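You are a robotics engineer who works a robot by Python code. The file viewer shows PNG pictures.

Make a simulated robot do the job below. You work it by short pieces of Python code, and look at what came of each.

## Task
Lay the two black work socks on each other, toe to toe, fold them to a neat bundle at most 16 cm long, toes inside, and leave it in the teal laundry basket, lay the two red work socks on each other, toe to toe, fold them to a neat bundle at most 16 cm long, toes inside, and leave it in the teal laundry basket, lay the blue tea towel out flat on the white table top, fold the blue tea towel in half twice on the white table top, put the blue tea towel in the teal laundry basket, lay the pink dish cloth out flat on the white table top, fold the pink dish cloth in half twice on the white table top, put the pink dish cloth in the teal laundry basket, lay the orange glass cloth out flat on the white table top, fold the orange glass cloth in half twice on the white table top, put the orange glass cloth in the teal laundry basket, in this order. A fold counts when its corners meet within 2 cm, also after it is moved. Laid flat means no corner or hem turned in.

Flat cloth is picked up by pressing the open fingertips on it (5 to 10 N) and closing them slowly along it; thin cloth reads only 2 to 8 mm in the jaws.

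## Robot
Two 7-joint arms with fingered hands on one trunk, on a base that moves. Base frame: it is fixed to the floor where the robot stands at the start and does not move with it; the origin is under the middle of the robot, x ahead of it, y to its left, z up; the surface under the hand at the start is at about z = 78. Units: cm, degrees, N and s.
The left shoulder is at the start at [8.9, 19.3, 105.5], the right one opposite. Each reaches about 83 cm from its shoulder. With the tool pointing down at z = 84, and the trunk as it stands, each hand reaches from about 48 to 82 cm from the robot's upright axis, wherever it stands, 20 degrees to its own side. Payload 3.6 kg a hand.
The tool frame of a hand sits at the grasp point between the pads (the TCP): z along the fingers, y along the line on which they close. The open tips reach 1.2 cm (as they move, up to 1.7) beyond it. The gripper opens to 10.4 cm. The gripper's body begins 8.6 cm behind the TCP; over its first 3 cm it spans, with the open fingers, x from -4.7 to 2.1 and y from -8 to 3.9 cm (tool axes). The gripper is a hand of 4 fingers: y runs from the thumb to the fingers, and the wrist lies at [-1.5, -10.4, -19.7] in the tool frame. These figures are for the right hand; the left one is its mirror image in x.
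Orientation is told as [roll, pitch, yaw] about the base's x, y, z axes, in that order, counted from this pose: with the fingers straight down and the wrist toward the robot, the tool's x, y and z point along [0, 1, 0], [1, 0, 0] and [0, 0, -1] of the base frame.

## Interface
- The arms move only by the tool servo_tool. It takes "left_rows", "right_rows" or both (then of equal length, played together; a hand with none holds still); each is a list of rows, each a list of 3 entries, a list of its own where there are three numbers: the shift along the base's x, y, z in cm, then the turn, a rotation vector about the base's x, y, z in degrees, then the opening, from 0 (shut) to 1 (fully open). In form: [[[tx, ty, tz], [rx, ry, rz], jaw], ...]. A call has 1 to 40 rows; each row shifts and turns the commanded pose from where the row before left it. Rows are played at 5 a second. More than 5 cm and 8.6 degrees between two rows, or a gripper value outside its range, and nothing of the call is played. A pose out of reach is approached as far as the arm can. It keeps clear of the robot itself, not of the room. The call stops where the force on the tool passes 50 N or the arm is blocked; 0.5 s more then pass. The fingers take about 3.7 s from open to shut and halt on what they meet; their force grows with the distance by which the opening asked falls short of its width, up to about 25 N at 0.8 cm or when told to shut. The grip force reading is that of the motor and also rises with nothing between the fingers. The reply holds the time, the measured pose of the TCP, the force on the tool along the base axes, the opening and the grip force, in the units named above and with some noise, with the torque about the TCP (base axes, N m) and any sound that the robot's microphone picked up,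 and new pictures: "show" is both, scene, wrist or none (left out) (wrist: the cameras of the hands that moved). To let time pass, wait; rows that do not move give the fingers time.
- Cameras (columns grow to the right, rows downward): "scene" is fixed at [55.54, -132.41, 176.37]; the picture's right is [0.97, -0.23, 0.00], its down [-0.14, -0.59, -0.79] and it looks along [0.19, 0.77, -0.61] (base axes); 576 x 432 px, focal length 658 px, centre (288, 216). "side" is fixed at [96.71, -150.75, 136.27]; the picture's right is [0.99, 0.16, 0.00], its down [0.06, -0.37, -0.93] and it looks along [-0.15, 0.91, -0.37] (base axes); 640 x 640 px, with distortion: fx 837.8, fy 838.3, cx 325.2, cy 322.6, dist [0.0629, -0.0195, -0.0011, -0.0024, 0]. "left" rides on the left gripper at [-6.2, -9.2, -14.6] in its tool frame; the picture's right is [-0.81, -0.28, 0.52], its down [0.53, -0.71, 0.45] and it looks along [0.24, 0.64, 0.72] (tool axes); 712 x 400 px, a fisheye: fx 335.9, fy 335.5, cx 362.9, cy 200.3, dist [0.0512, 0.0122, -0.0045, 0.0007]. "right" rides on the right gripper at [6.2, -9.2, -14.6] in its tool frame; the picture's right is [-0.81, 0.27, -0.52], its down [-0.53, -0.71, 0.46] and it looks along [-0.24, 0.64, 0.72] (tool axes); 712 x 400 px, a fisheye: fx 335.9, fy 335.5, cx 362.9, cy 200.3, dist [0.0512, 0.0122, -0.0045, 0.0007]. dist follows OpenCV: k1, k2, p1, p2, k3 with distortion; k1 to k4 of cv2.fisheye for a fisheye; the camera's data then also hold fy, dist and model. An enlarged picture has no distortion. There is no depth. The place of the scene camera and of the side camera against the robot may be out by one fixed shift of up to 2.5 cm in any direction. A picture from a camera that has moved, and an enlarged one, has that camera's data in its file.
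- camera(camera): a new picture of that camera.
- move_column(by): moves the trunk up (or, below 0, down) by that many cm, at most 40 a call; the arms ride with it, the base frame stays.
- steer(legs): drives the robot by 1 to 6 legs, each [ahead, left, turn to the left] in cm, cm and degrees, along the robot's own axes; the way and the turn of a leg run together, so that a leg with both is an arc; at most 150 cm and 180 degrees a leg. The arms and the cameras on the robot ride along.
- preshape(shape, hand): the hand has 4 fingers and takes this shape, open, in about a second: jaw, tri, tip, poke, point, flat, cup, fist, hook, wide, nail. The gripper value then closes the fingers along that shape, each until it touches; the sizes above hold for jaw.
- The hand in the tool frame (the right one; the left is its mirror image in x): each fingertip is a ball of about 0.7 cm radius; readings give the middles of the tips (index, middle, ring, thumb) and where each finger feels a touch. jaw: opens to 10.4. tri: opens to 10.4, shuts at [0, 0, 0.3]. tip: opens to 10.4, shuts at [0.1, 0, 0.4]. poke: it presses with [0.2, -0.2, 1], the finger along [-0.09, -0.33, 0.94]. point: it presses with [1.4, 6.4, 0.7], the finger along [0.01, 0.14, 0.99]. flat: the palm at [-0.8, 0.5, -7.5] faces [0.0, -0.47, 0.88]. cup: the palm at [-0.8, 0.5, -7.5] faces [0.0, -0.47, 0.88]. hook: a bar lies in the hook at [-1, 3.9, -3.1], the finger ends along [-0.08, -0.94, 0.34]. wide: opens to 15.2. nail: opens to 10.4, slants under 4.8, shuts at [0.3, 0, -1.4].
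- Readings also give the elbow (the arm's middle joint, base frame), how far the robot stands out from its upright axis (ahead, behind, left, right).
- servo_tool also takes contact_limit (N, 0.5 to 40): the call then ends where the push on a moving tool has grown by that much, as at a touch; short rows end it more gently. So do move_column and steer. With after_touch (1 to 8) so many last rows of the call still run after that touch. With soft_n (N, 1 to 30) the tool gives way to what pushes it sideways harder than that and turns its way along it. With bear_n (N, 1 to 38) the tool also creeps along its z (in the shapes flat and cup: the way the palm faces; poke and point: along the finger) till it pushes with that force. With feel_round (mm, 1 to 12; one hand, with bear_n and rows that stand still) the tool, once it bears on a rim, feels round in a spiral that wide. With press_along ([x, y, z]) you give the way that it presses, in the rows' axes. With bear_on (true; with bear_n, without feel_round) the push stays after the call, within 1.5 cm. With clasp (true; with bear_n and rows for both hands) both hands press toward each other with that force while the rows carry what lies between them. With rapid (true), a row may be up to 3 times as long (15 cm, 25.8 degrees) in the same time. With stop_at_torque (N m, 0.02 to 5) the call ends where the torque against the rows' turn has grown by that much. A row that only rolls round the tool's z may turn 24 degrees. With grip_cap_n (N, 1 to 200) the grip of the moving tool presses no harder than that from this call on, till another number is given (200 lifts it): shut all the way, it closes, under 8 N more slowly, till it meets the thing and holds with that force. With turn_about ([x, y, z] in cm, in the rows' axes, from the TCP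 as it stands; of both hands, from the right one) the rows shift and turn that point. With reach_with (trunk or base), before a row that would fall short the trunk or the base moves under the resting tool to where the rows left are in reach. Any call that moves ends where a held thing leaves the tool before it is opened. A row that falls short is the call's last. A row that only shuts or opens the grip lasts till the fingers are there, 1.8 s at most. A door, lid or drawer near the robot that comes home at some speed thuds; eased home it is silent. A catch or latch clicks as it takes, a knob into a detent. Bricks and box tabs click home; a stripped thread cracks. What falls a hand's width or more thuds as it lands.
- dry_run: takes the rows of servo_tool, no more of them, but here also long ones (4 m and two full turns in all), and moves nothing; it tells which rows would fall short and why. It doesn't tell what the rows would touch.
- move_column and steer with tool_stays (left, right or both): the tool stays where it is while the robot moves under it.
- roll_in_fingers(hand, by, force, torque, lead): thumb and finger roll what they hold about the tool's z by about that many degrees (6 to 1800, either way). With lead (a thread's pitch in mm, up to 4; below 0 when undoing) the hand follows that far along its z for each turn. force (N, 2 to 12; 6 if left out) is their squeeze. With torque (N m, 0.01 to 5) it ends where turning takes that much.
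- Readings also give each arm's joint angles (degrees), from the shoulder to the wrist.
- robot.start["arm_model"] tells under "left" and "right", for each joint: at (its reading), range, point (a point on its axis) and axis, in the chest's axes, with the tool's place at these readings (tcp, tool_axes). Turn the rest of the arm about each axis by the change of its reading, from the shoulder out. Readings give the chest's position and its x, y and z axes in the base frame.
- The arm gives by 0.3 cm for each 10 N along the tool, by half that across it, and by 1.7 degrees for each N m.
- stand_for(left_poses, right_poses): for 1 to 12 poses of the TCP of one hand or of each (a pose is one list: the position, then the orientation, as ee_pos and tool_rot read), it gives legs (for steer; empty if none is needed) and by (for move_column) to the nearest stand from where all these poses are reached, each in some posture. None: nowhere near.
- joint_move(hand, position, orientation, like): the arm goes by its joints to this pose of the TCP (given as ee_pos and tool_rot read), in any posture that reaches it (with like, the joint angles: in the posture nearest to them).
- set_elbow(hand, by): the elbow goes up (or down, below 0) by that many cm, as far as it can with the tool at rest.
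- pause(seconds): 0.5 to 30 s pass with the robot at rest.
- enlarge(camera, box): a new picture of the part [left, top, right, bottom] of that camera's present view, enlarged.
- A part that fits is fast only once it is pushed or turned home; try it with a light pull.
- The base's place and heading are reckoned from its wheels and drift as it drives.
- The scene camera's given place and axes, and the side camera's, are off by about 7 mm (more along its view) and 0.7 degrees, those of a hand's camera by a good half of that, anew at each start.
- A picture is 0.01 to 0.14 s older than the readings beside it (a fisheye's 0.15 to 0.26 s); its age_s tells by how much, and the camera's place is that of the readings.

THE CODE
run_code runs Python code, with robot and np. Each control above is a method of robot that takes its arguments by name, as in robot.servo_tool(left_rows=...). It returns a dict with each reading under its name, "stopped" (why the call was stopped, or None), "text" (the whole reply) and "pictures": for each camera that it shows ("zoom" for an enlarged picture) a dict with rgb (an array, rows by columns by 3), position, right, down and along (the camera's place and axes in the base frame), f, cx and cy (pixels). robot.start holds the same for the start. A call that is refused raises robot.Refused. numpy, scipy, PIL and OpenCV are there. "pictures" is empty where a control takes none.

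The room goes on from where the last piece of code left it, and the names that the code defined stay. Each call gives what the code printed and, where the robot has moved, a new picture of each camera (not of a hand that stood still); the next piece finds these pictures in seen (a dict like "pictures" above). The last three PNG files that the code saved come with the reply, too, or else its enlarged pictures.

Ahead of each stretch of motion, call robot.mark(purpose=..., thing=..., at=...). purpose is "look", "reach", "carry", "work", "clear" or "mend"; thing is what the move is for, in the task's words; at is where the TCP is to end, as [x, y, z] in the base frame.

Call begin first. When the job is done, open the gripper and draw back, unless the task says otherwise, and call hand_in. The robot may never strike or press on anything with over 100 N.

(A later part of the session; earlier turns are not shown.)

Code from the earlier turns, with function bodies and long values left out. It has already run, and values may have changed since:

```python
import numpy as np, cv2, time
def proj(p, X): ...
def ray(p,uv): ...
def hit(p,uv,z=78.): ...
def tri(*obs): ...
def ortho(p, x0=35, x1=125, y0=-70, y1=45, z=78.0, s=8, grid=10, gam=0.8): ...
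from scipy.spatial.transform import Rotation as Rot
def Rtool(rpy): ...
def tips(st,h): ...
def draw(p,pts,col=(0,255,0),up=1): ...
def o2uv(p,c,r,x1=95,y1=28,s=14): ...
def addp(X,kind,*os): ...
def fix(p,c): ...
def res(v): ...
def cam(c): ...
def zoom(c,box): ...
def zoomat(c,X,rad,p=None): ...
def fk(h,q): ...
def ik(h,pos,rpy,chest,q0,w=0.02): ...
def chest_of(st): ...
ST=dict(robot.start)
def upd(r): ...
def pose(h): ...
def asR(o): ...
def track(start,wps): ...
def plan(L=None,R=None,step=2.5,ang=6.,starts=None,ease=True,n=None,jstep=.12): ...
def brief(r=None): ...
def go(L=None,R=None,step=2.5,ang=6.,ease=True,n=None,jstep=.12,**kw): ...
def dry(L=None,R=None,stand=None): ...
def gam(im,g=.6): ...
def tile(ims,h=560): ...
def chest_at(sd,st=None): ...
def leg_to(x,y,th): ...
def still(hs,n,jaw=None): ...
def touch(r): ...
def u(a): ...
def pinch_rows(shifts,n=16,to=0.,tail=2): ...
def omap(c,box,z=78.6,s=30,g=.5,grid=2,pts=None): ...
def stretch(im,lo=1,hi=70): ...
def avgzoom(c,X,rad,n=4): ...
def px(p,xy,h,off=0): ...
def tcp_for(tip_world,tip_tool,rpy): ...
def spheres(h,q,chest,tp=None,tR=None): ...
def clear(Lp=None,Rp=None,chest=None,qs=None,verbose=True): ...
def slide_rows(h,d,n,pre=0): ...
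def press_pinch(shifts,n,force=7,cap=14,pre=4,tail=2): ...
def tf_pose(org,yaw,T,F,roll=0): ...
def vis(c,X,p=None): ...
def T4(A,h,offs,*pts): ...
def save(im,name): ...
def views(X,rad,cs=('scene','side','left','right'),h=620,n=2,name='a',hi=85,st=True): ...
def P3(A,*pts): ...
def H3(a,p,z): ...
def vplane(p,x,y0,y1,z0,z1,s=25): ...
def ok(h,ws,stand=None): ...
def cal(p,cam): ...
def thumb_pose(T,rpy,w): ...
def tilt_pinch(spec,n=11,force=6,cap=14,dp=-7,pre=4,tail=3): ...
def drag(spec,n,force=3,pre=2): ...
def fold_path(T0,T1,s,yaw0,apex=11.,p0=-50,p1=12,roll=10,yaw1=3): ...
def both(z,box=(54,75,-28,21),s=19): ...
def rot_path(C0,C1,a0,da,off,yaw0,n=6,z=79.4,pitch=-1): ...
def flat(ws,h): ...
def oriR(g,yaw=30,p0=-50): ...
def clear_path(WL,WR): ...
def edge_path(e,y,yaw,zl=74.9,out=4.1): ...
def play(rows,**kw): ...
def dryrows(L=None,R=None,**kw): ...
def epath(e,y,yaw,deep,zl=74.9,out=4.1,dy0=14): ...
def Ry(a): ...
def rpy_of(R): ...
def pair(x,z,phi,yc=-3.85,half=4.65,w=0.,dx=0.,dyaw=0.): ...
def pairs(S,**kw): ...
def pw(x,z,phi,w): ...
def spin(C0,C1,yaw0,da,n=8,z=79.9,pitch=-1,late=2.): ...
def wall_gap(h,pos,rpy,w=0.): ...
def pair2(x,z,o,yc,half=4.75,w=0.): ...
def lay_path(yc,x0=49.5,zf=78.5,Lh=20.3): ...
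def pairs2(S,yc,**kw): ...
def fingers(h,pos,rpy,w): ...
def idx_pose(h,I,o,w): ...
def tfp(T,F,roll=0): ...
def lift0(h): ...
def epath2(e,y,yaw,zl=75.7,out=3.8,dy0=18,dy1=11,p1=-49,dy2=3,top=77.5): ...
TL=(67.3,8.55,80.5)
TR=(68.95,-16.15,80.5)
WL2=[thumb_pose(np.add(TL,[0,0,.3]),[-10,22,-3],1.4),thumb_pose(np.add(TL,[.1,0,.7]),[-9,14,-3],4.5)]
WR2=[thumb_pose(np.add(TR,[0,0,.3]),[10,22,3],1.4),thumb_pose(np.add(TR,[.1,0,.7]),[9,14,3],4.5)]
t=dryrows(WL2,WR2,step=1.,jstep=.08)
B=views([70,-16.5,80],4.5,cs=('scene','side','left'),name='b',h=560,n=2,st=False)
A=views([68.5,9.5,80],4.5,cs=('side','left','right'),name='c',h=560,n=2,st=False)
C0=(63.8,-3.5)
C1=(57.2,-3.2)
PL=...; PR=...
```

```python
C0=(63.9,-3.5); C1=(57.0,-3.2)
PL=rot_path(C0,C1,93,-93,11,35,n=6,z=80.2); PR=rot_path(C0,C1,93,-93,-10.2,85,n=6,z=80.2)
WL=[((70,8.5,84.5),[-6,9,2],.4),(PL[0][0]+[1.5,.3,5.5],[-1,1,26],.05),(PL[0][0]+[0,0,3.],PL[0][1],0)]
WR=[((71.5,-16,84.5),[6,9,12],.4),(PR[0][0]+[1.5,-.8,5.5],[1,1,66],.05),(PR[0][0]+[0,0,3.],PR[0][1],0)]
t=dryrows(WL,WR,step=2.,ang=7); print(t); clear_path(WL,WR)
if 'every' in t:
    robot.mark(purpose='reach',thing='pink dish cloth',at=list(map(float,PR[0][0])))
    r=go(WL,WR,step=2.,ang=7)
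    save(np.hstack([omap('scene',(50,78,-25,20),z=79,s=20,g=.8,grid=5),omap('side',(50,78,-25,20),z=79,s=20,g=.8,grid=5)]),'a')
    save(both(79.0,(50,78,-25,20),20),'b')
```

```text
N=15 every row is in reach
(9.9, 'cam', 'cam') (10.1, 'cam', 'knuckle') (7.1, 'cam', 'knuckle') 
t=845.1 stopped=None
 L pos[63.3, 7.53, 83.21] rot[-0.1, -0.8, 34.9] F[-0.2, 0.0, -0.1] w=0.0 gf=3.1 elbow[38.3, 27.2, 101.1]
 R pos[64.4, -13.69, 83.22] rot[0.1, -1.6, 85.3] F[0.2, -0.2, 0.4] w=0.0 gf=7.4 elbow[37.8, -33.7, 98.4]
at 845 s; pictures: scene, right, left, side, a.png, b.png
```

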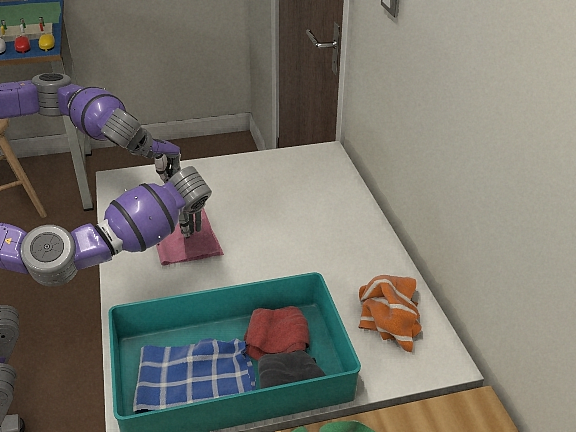

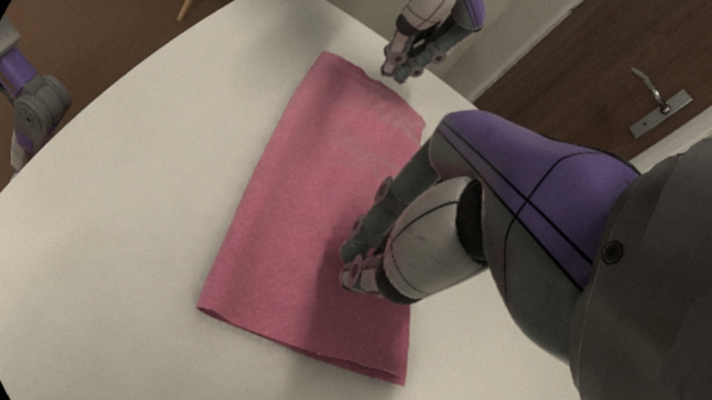

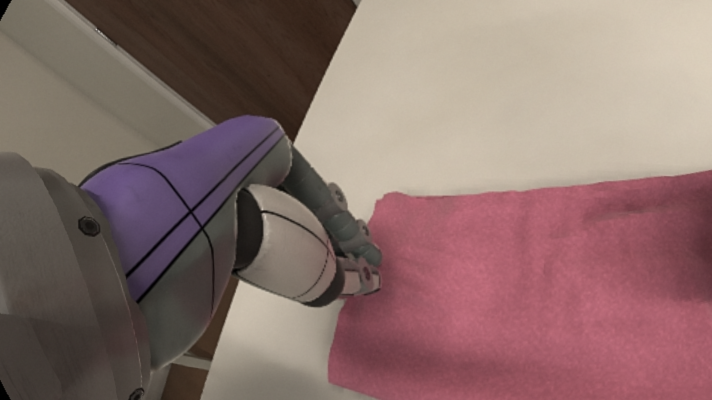

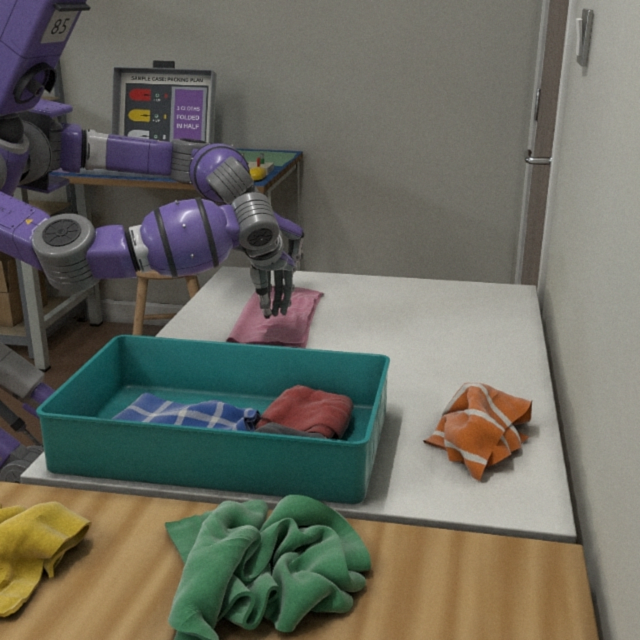

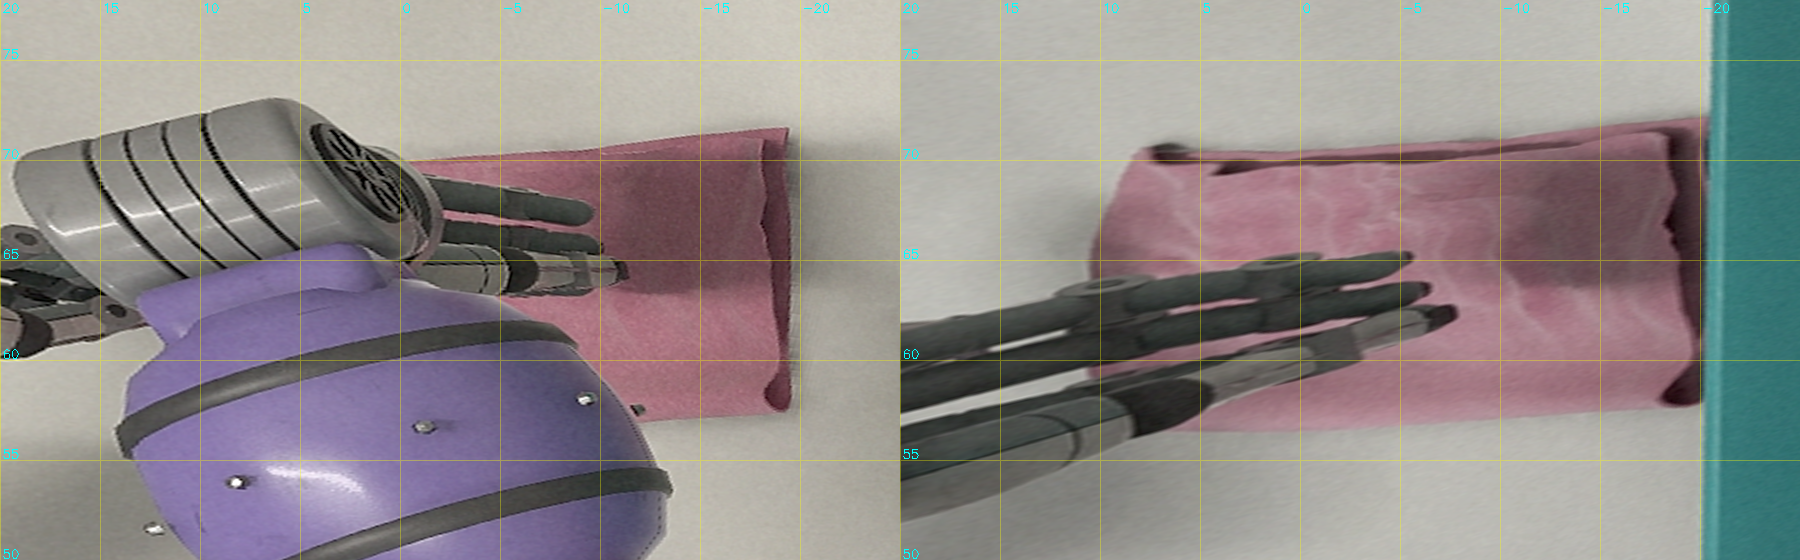

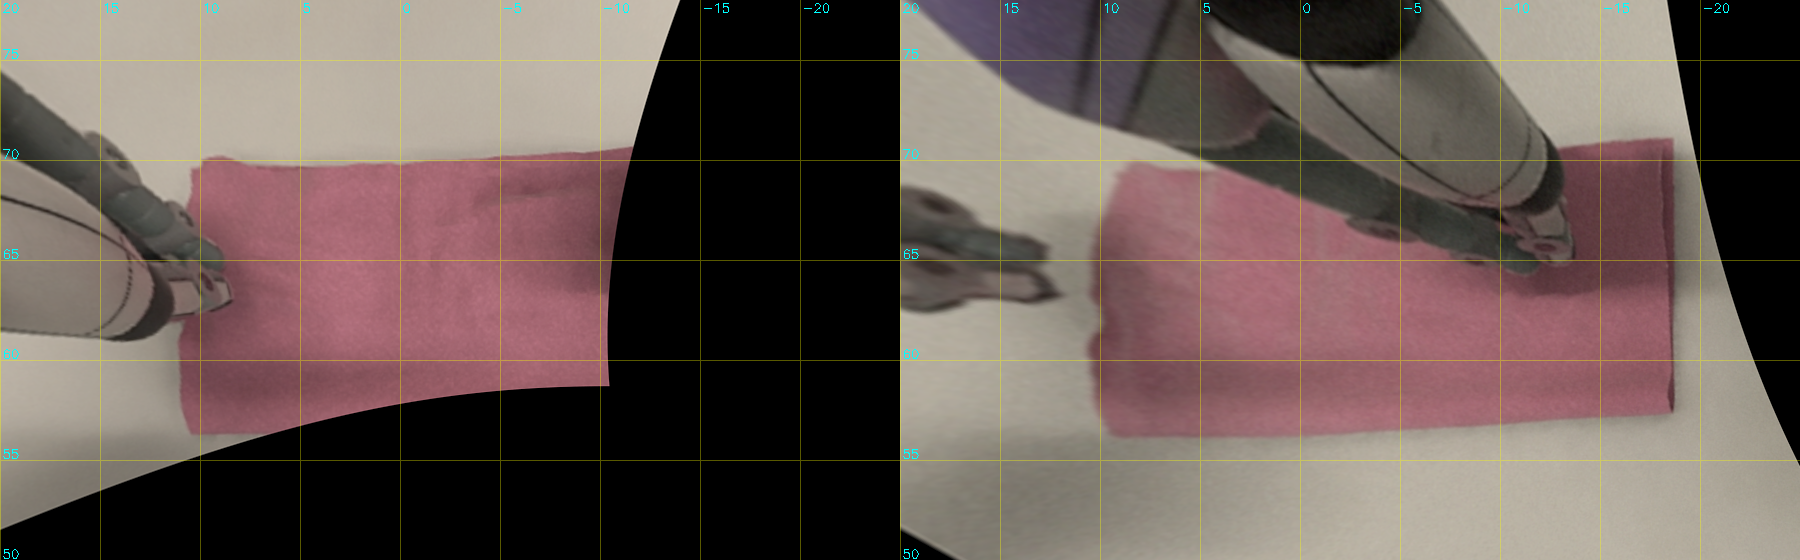

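```python
upd(robot.pause(seconds=1.0))
C1=(56.6,-3.3)
PL=rot_path(C0,C1,93,-93,11,35,n=6,z=80.0); PR=rot_path(C0,C1,93,-93,-10.2,85,n=6,z=80.0)
go([PL[0]],[PR[0]],step=1.5)
robot.mark(purpose='work',thing='pink dish cloth',at=list(map(float,PR[-1][0])))
r=play(still(['left','right'],4),bear_n=2.5); brief()
r=go(flat(PL[1:3],'left'),flat(PR[1:3],'right'),step=1.5,ang=5,bear_n=2.5); touch(r)
save(np.hstack([omap('scene',(44,80,-25,20),z=79,s=20,g=.8,grid=5),omap('side',(44,80,-25,20),z=79,s=20,g=.8,grid=5)]),'a')
save(both(79.0,(44,80,-25,20),20),'b')
```

```text
t=847.6 stopped=None
 L pos[63.28, 7.44, 79.95] rot[-0.2, -0.8, 35.3] F[-0.1, -0.1, -0.1] w=0.0 gf=3.2 elbow[38.1, 26.9, 99.3]
 R pos[64.42, -13.69, 80.0] rot[0.0, -0.7, 85.1] F[0.2, -0.6, 0.5] w=0.0 gf=3.3 elbow[37.6, -33.3, 97.0]
t=848.9 stopped=None
 L pos[63.29, 7.47, 79.51] rot[-0.1, -0.8, 35.3] F[-0.1, 0.1, 0.0] w=0.0 gf=2.8 elbow[38.0, 26.9, 99.1]
 R pos[64.42, -13.67, 79.71] rot[0.0, -0.8, 85.2] F[0.1, -0.4, 0.7] w=0.0 gf=2.7 elbow[37.5, -33.3, 96.9]
t=851.1 stopped=None
 L pos[66.63, 6.33, 79.27] rot[0.0, -1.3, 3.8] F[-0.8, 0.4, 2.5] w=0.0 gf=10.1 elbow[37.0, 29.2, 99.3]
 R pos[56.71, -12.39, 79.33] rot[0.0, -1.2, 53.8] F[1.1, -0.3, 4.4] w=0.0 gf=9.7 elbow[31.1, -41.9, 93.8]
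   left_fingertips: [[-0.6, 0.31, 0.4], [1.04, 0.11, 0.29], [2.81, 0.02, -0.02], [-0.03, -0.29, 0.24]]
   right_fingertips: [[0.64, 0.29, 0.37], [-0.97, 0.14, 0.28], [-2.8, -0.02, 0.06], [-0.03, -0.39, 0.21]]
at 851 s; pictures: scene, right, left, side, a.png, b.png
```

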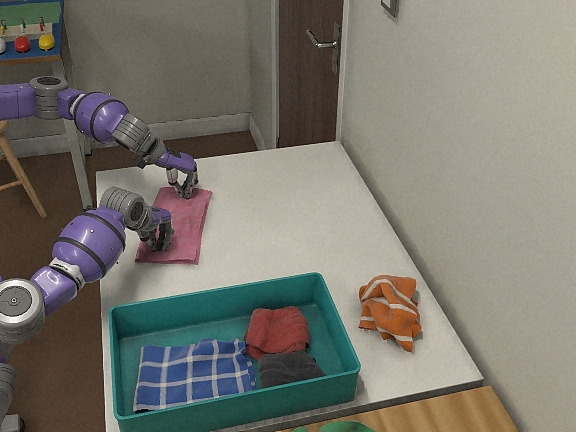

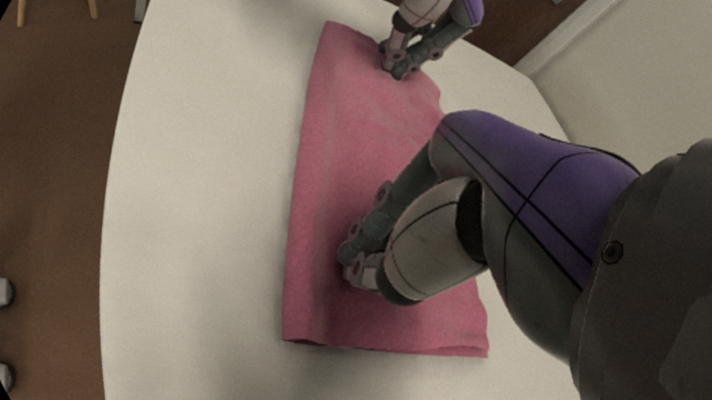

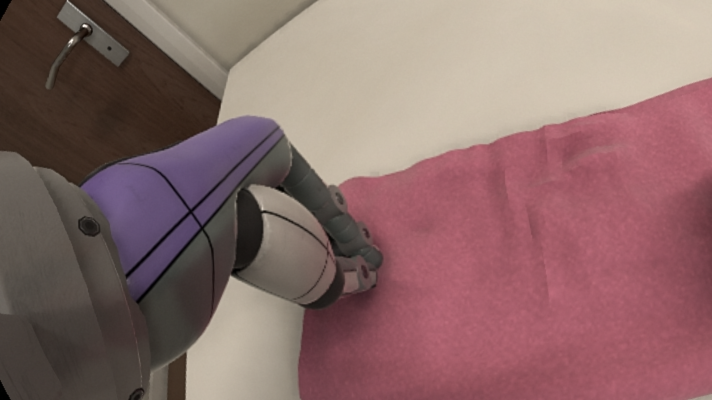

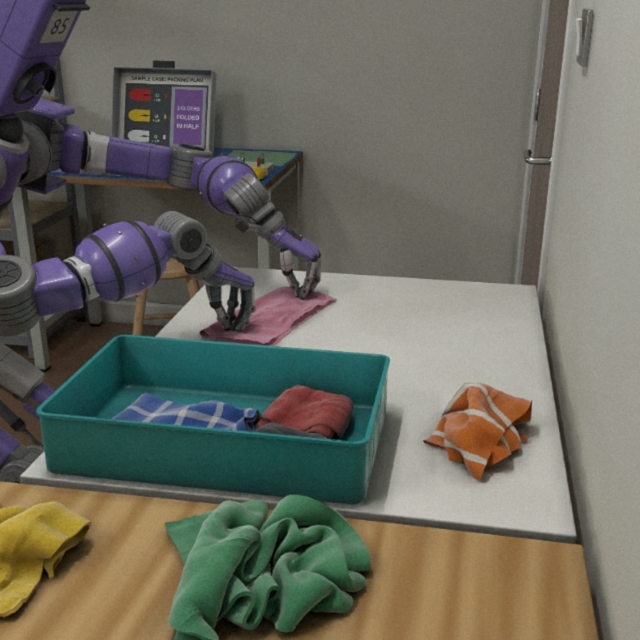

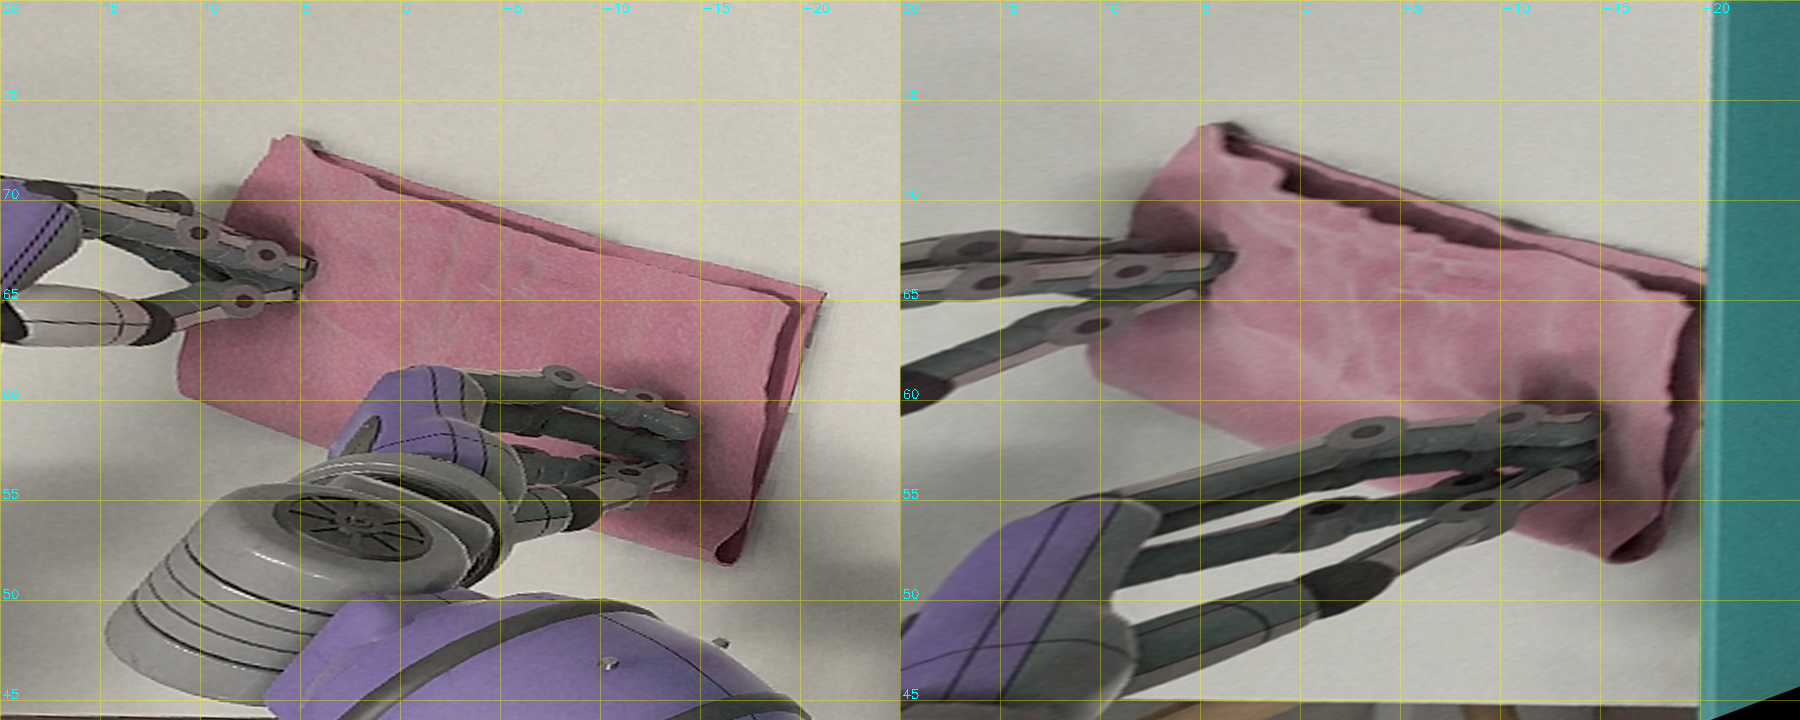

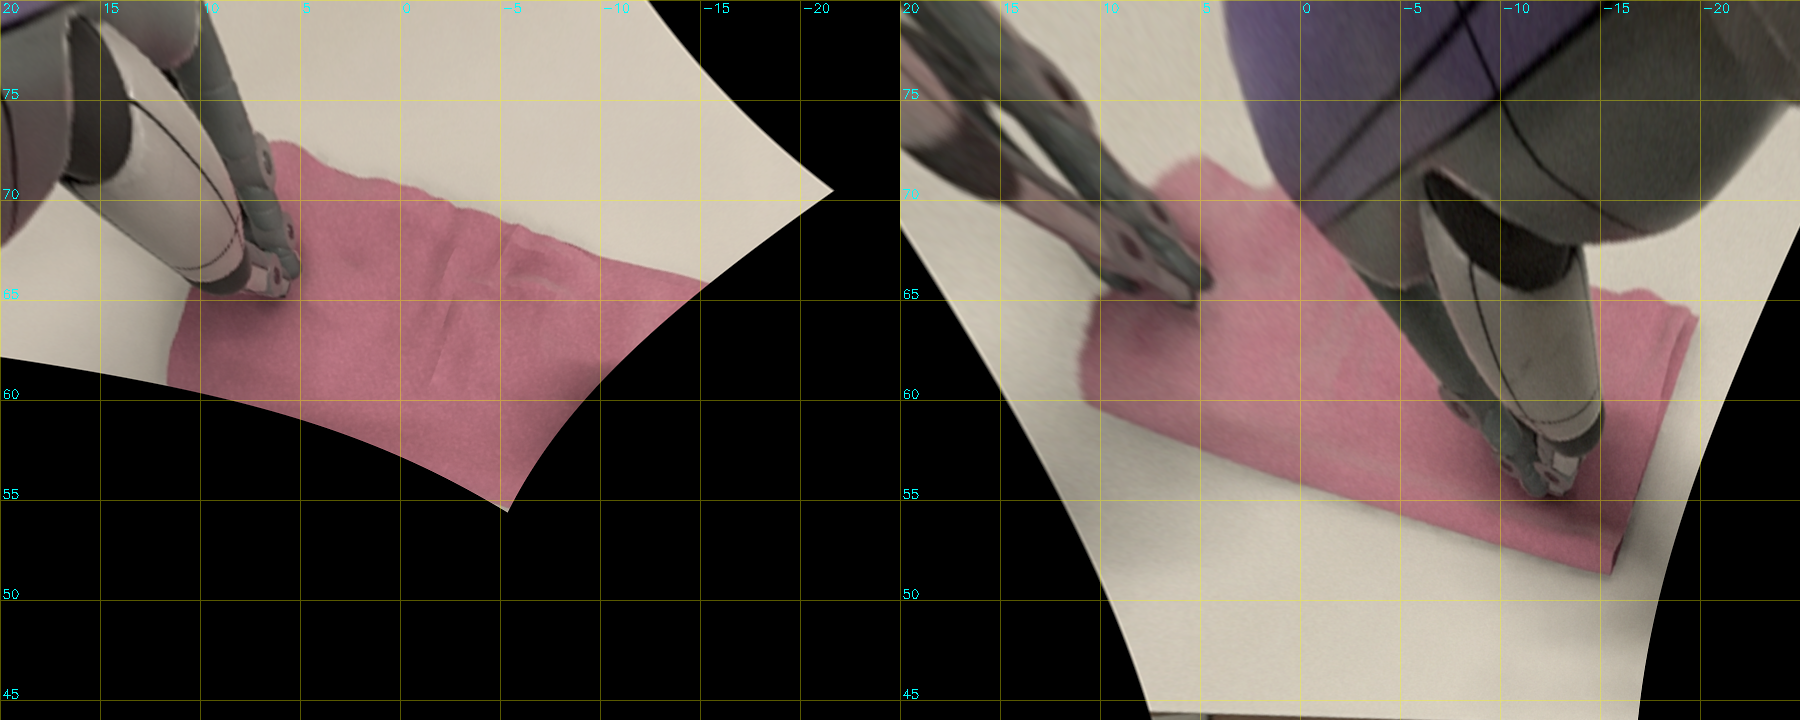

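```python
def rigid(h,C0,C1,da,a0,spread=0.,n=5,dyaw=None):
    p=np.array(ST[h+'_ee_pos']); o=ST[h+'_tool_rot']; out=[]
    for i in range(1,n+1):
        f=i/n; c=np.array(C0,float)*(1-f)+np.array(C1,float)*f
        Rz=Rot.from_euler('z',da*f,degrees=True).as_matrix()
        q=np.r_[c,0]+Rz@(p-np.r_[C0,0]+u(a0)*spread*min(1,f*1.5))
        out.append((q,[0,o[1],o[2]+(da if dyaw is None else dyaw)*f],None))
    return out
for C1,dl,dr in [((55.9,-3.6),None,None),((55.9,-3.6),-66,-66)]:
    PL=rigid('left',(62.3,-4.9),C1,-73.4,72.7,.6,dyaw=dl); PR=rigid('right',(62.3,-4.9),C1,-73.4,72.7,-.5,dyaw=dr)
    print(dryrows(PL,PR,step=1.5,ang=5)); clear_path(PL,PR); print(PL[-1],PR[-1])
```

```text
N=17 every row is in reach
(7.4, 'cam', 'knuckle') (7.9, 'cam', 'knuckle') (7.5, 'cam', 'knuckle') (7.3, 'cam', 'knuckle') (0.2, 'elbow', 'cam') 
(array([68.49894836, -4.54858658, 79.27      ]), [0, -1.3, -69.60000000000001], None) (array([46.62520326, -0.37667418, 79.33      ]), [0, -1.2, -19.60000000000001], None)
N=15 every row is in reach
(7.0, 'cam', 'knuckle') (5.9, 'cam', 'knuckle') (6.6, 'cam', 'knuckle') (7.0, 'cam', 'knuckle') (2.8, 'elbow', 'cam') 
(array([68.49894836, -4.54858658, 79.27      ]), [0, -1.3, -62.2], None) (array([46.62520326, -0.37667418, 79.33      ]), [0, -1.2, -12.200000000000003], None)
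at 851 s; pictures: scene, side
```

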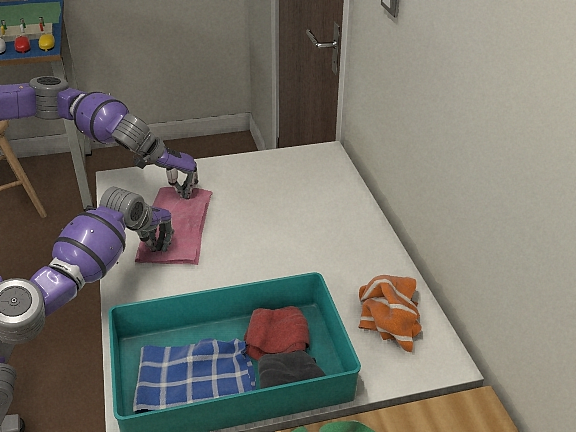

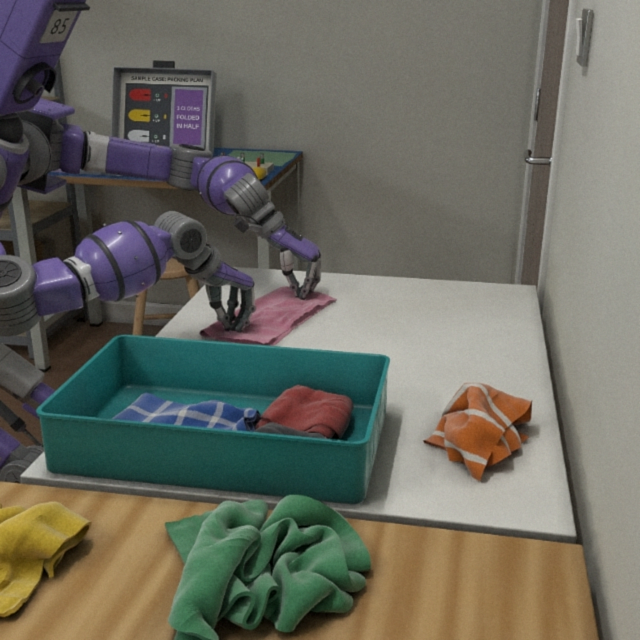

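```python
for C1,dl,dr in [((55.9,-7),-70,-66),((55.9,0),-70,-66),((55.9,-3.6),-73,-58),((55.9,-1),-73,-60)]:
    PL=rigid('left',(62.3,-4.9),C1,-73.4,72.7,.6,dyaw=dl,n=6); PR=rigid('right',(62.3,-4.9),C1,-73.4,72.7,-.5,dyaw=dr,n=6)
    print(C1,dl,dr,dryrows(PL,PR,step=1.5,ang=5)); clear_path(PL,PR)
```

```text
(55.9, -7) -70 -66 N=16 every row is in reach
(6.4, 'cam', 'knuckle') (7.5, 'cam', 'knuckle') (6.6, 'cam', 'knuckle') (7.1, 'cam', 'knuckle') (6.6, 'cam', 'knuckle') (2.5, 'elbow', 'cam') 
(55.9, 0) -70 -66 N=16 every row is in reach
(6.4, 'cam', 'knuckle') (6.6, 'cam', 'knuckle') (7.1, 'cam', 'knuckle') (6.3, 'cam', 'knuckle') (6.8, 'cam', 'knuckle') (1.2, 'elbow', 'cam') 
(55.9, -3.6) -73 -58 N=17 every row is in reach
(6.8, 'cam', 'knuckle') (7.1, 'cam', 'knuckle') (6.6, 'cam', 'knuckle') (7.5, 'cam', 'knuckle') (7.6, 'cam', 'knuckle') (3.2, 'elbow', 'cam') 
(55.9, -1) -73 -60 N=17 every row is in reach
(7.5, 'cam', 'knuckle') (6.7, 'cam', 'knuckle') (7.6, 'cam', 'knuckle') (7.6, 'cam', 'knuckle') (7.0, 'cam', 'knuckle') (1.3, 'elbow', 'cam') 
at 851 s; pictures: scene, side
```

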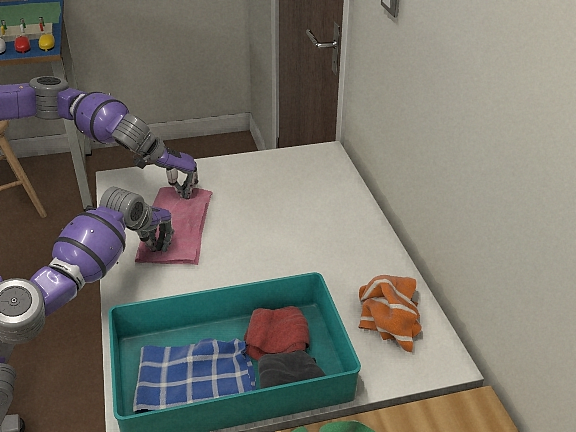

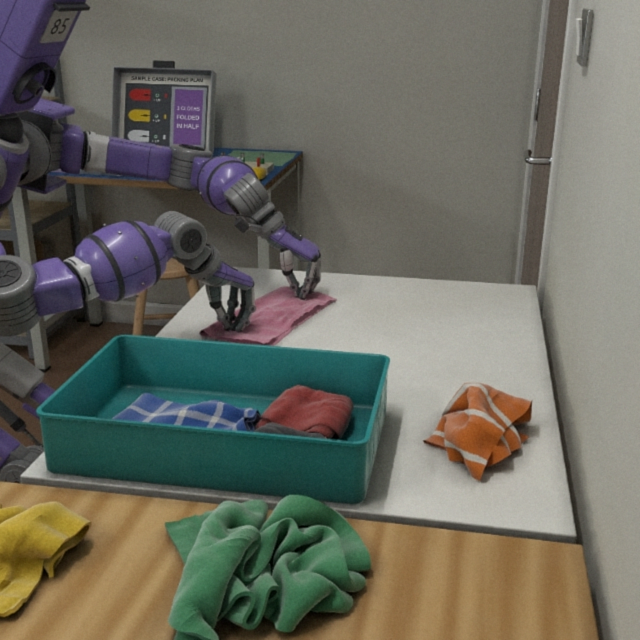

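```python
PL=rigid('left',(62.3,-4.9),(55.9,-4.3),-73.4,72.7,.6,dyaw=-70,n=6); PR=rigid('right',(62.3,-4.9),(55.9,-4.3),-73.4,72.7,-.5,dyaw=-66,n=6)
r=go(PL[:5],PR[:5],step=1.5,ang=5,bear_n=2.5); touch(r)
clear(); clear_path(PL[5:],PR[5:])
save(np.hstack([omap('scene',(38,76,-22,14),z=79,s=22,g=.8,grid=5),omap('side',(38,76,-22,14),z=79,s=22,g=.8,grid=5)]),'a')
save(both(79.0,(38,76,-22,14),22),'b')
```

```text
t=854.4 stopped=None
 L pos[69.51, -2.7, 79.28] rot[0.1, -1.3, -54.4] F[-0.6, 0.9, 2.6] w=0.0 gf=9.6 elbow[39.4, 21.6, 98.7]
 R pos[47.18, -3.23, 79.36] rot[0.1, -1.2, -1.1] F[1.0, -1.1, 3.5] w=0.0 gf=9.7 elbow[33.7, -31.2, 87.7]
   left_fingertips: [[-0.6, 0.31, 0.4], [1.04, 0.11, 0.29], [2.81, 0.02, -0.02], [-0.03, -0.29, 0.24]]
   right_fingertips: [[0.64, 0.29, 0.37], [-0.97, 0.14, 0.28], [-2.8, -0.02, 0.06], [-0.03, -0.39, 0.21]]
gap (6.9, 'cam', 'knuckle') lowest (80.7, 'right', 'elbow') err 0 0
(1.7, 'elbow', 'cam')
at 854 s; pictures: scene, right, left, side, a.png, b.png
```

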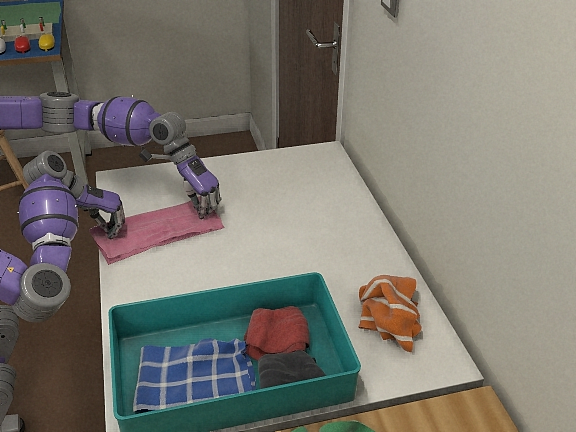

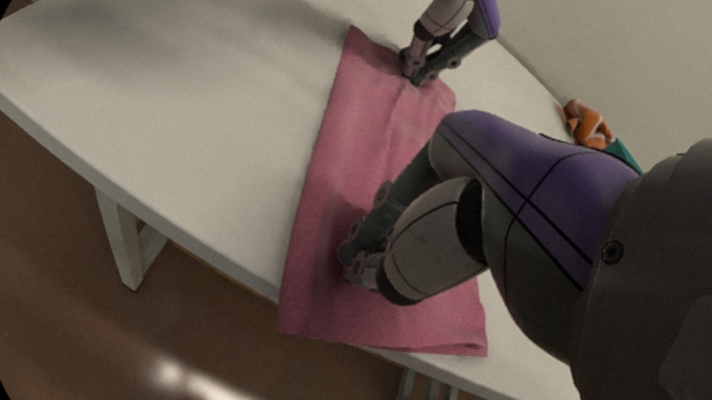

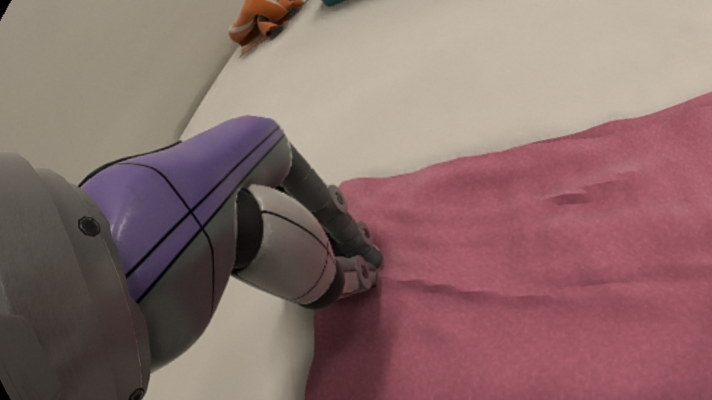

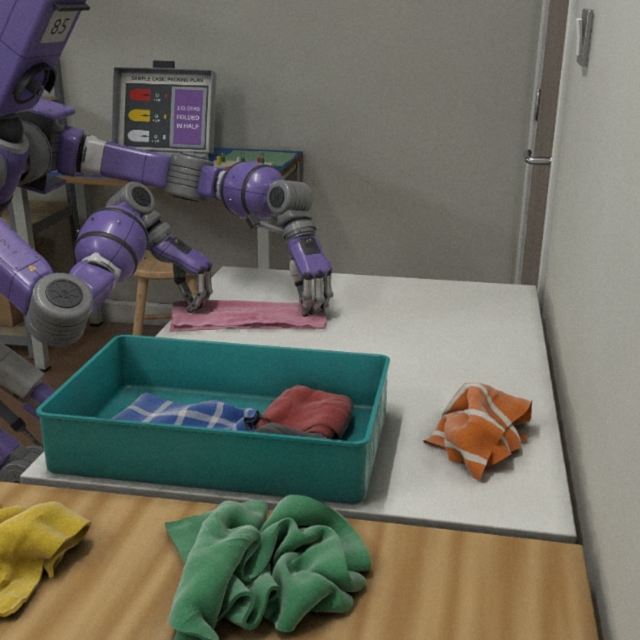

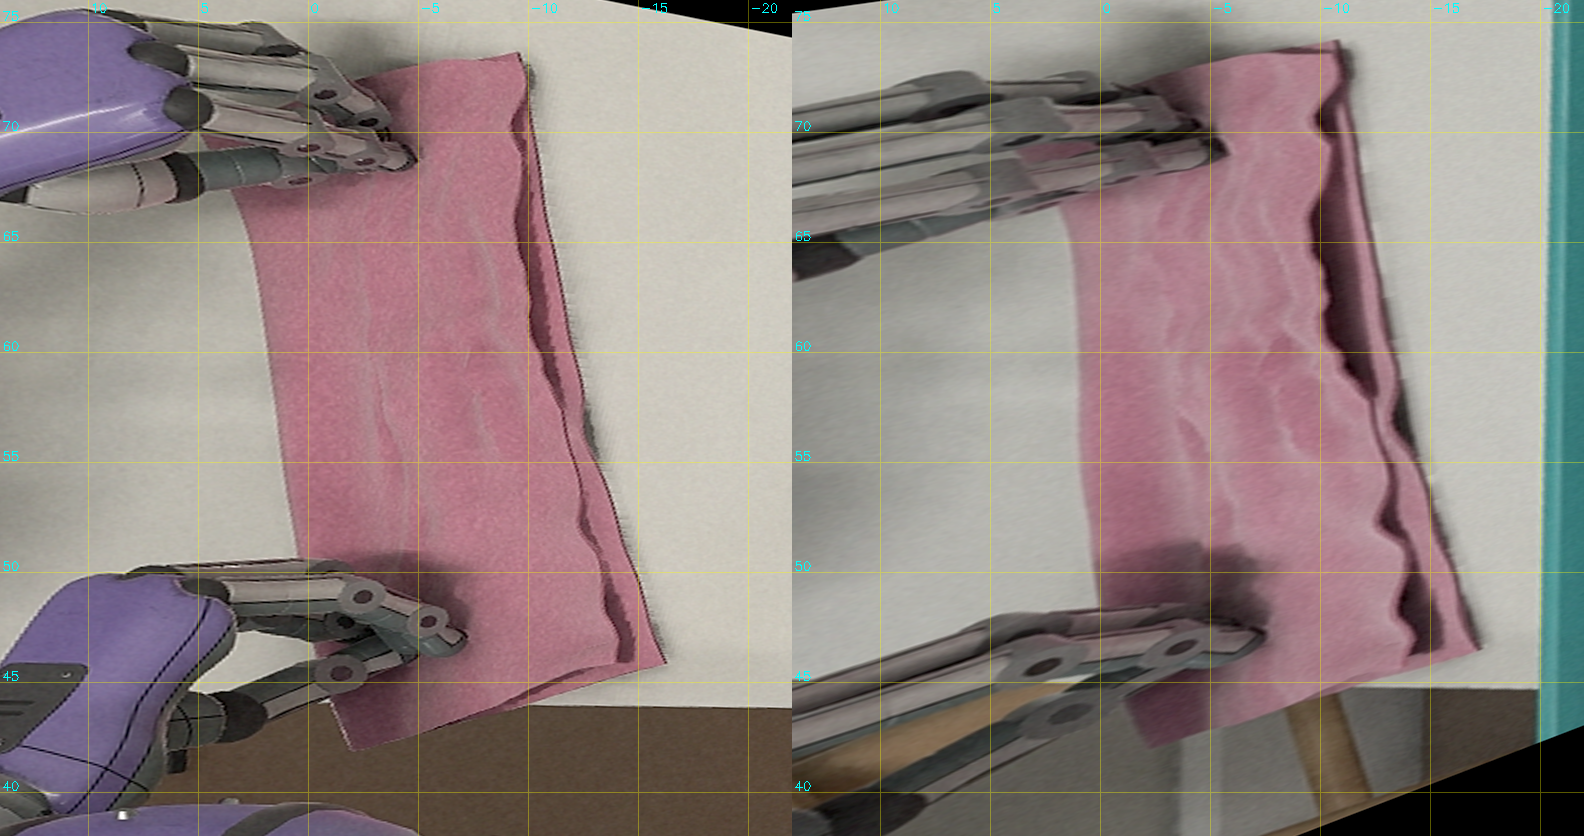

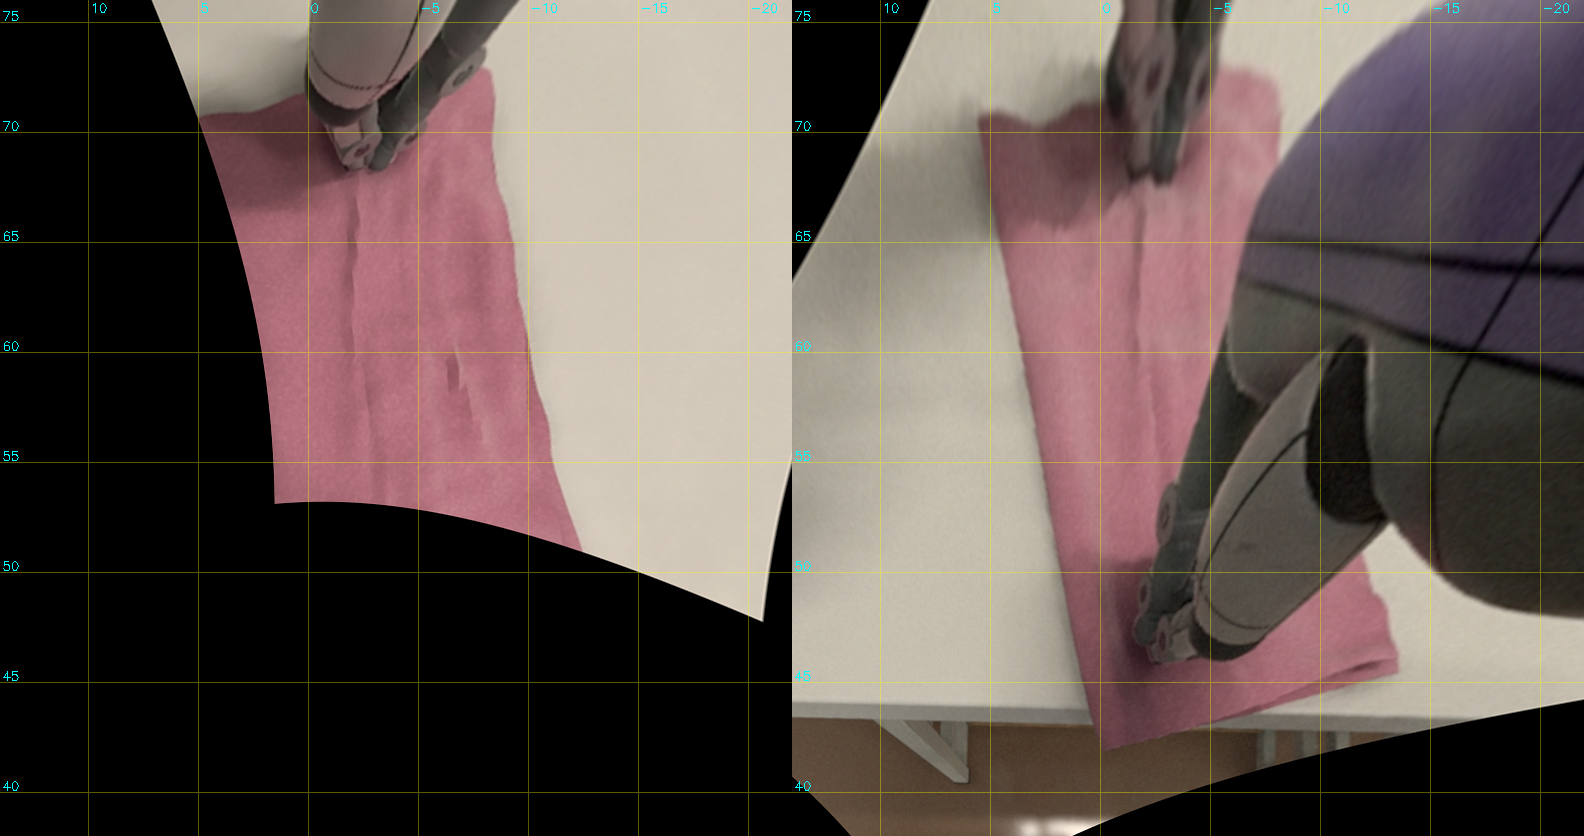

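```python
pr=np.array(ST['right_ee_pos'][:2])
PL=rigid('left',pr,(45.85,-2.9),-14,11,-.2,dyaw=-12,n=2); PR=rigid('right',pr,(45.85,-2.9),-14,11,0,dyaw=-13.5,n=2)
t=dryrows(PL,PR,step=1.2,ang=4); print(t); clear_path(PL,PR); print(PL[-1],PR[-1]); print(clear(PL[-1][:2],PR[-1][:2]))
```

```text
N=7 every row is in reach
(5.5, 'elbow', 'cam') (2.9, 'elbow', 'cam') 
(array([67.44519627, -7.777392  , 79.28      ]), [0, -1.3, -66.4], None) (array([45.85, -2.9 , 79.36]), [0, -1.2, -14.6], None)
gap (2.9, 'elbow', 'cam') lowest (83.3, 'right', 'knuckle') err 0.0 0.0
((2.9, 'elbow', 'cam'), {'left': (array([111.,   9., -72.,  49.,  89., -59., -35.]), 0.0), 'right': (array([ 105.,   19.,  -85.,  123.,   36., -113.,  106.]), 0.0)})
at 854 s; pictures: scene, side
```

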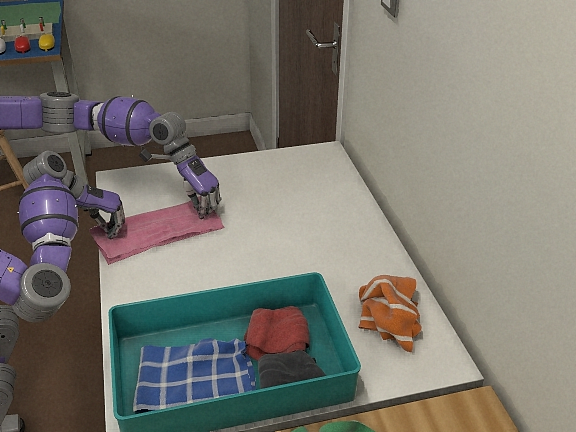

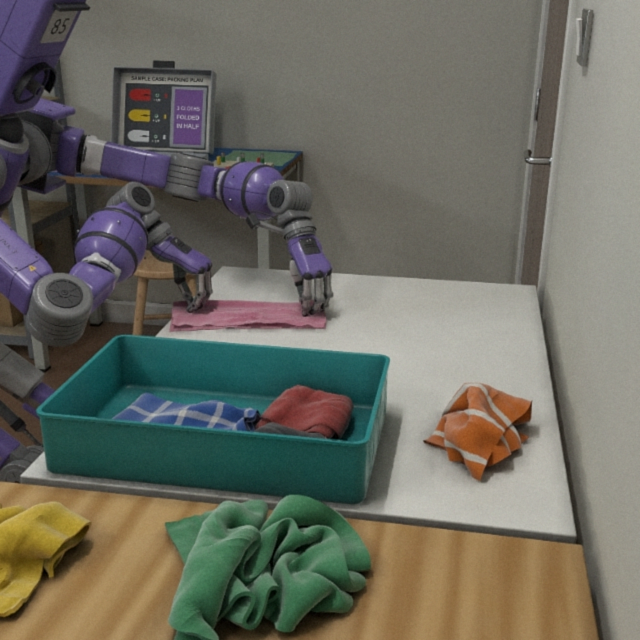

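```python
r=go(PL,PR,step=1.2,ang=4,bear_n=2.5); touch(r); clear()
save(np.hstack([omap('scene',(38,76,-22,14),z=78.8,s=22,g=.8,grid=5),omap('side',(38,76,-22,14),z=78.8,s=22,g=.8,grid=5)]),'a')
save(both(79.0,(38,76,-22,14),22),'b')
A=views([42.5,-12.5,78.3],3.5,cs=('scene','side','right'),name='c',h=560,n=2,st=False)
```

```text
t=856.2 stopped=None
 L pos[67.43, -7.75, 79.28] rot[0.1, -1.4, -66.4] F[0.2, 0.6, 2.6] w=0.0 gf=9.9 elbow[39.8, 18.1, 98.5]
 R pos[45.88, -2.89, 79.37] rot[0.0, -0.9, -14.8] F[0.5, 0.0, 1.4] w=0.0 gf=9.9 elbow[37.0, -29.8, 92.6]
   left_fingertips: [[-0.6, 0.31, 0.4], [1.04, 0.11, 0.29], [2.81, 0.02, -0.02], [-0.03, -0.29, 0.24]]
   right_fingertips: [[0.64, 0.29, 0.37], [-0.97, 0.14, 0.28], [-2.8, -0.02, 0.06], [-0.03, -0.39, 0.21]]
gap (2.9, 'elbow', 'cam') lowest (83.2, 'left', 'knuckle') err 0 0
at 857 s; pictures: scene, right, left, side, a.png, b.png, c.png
```

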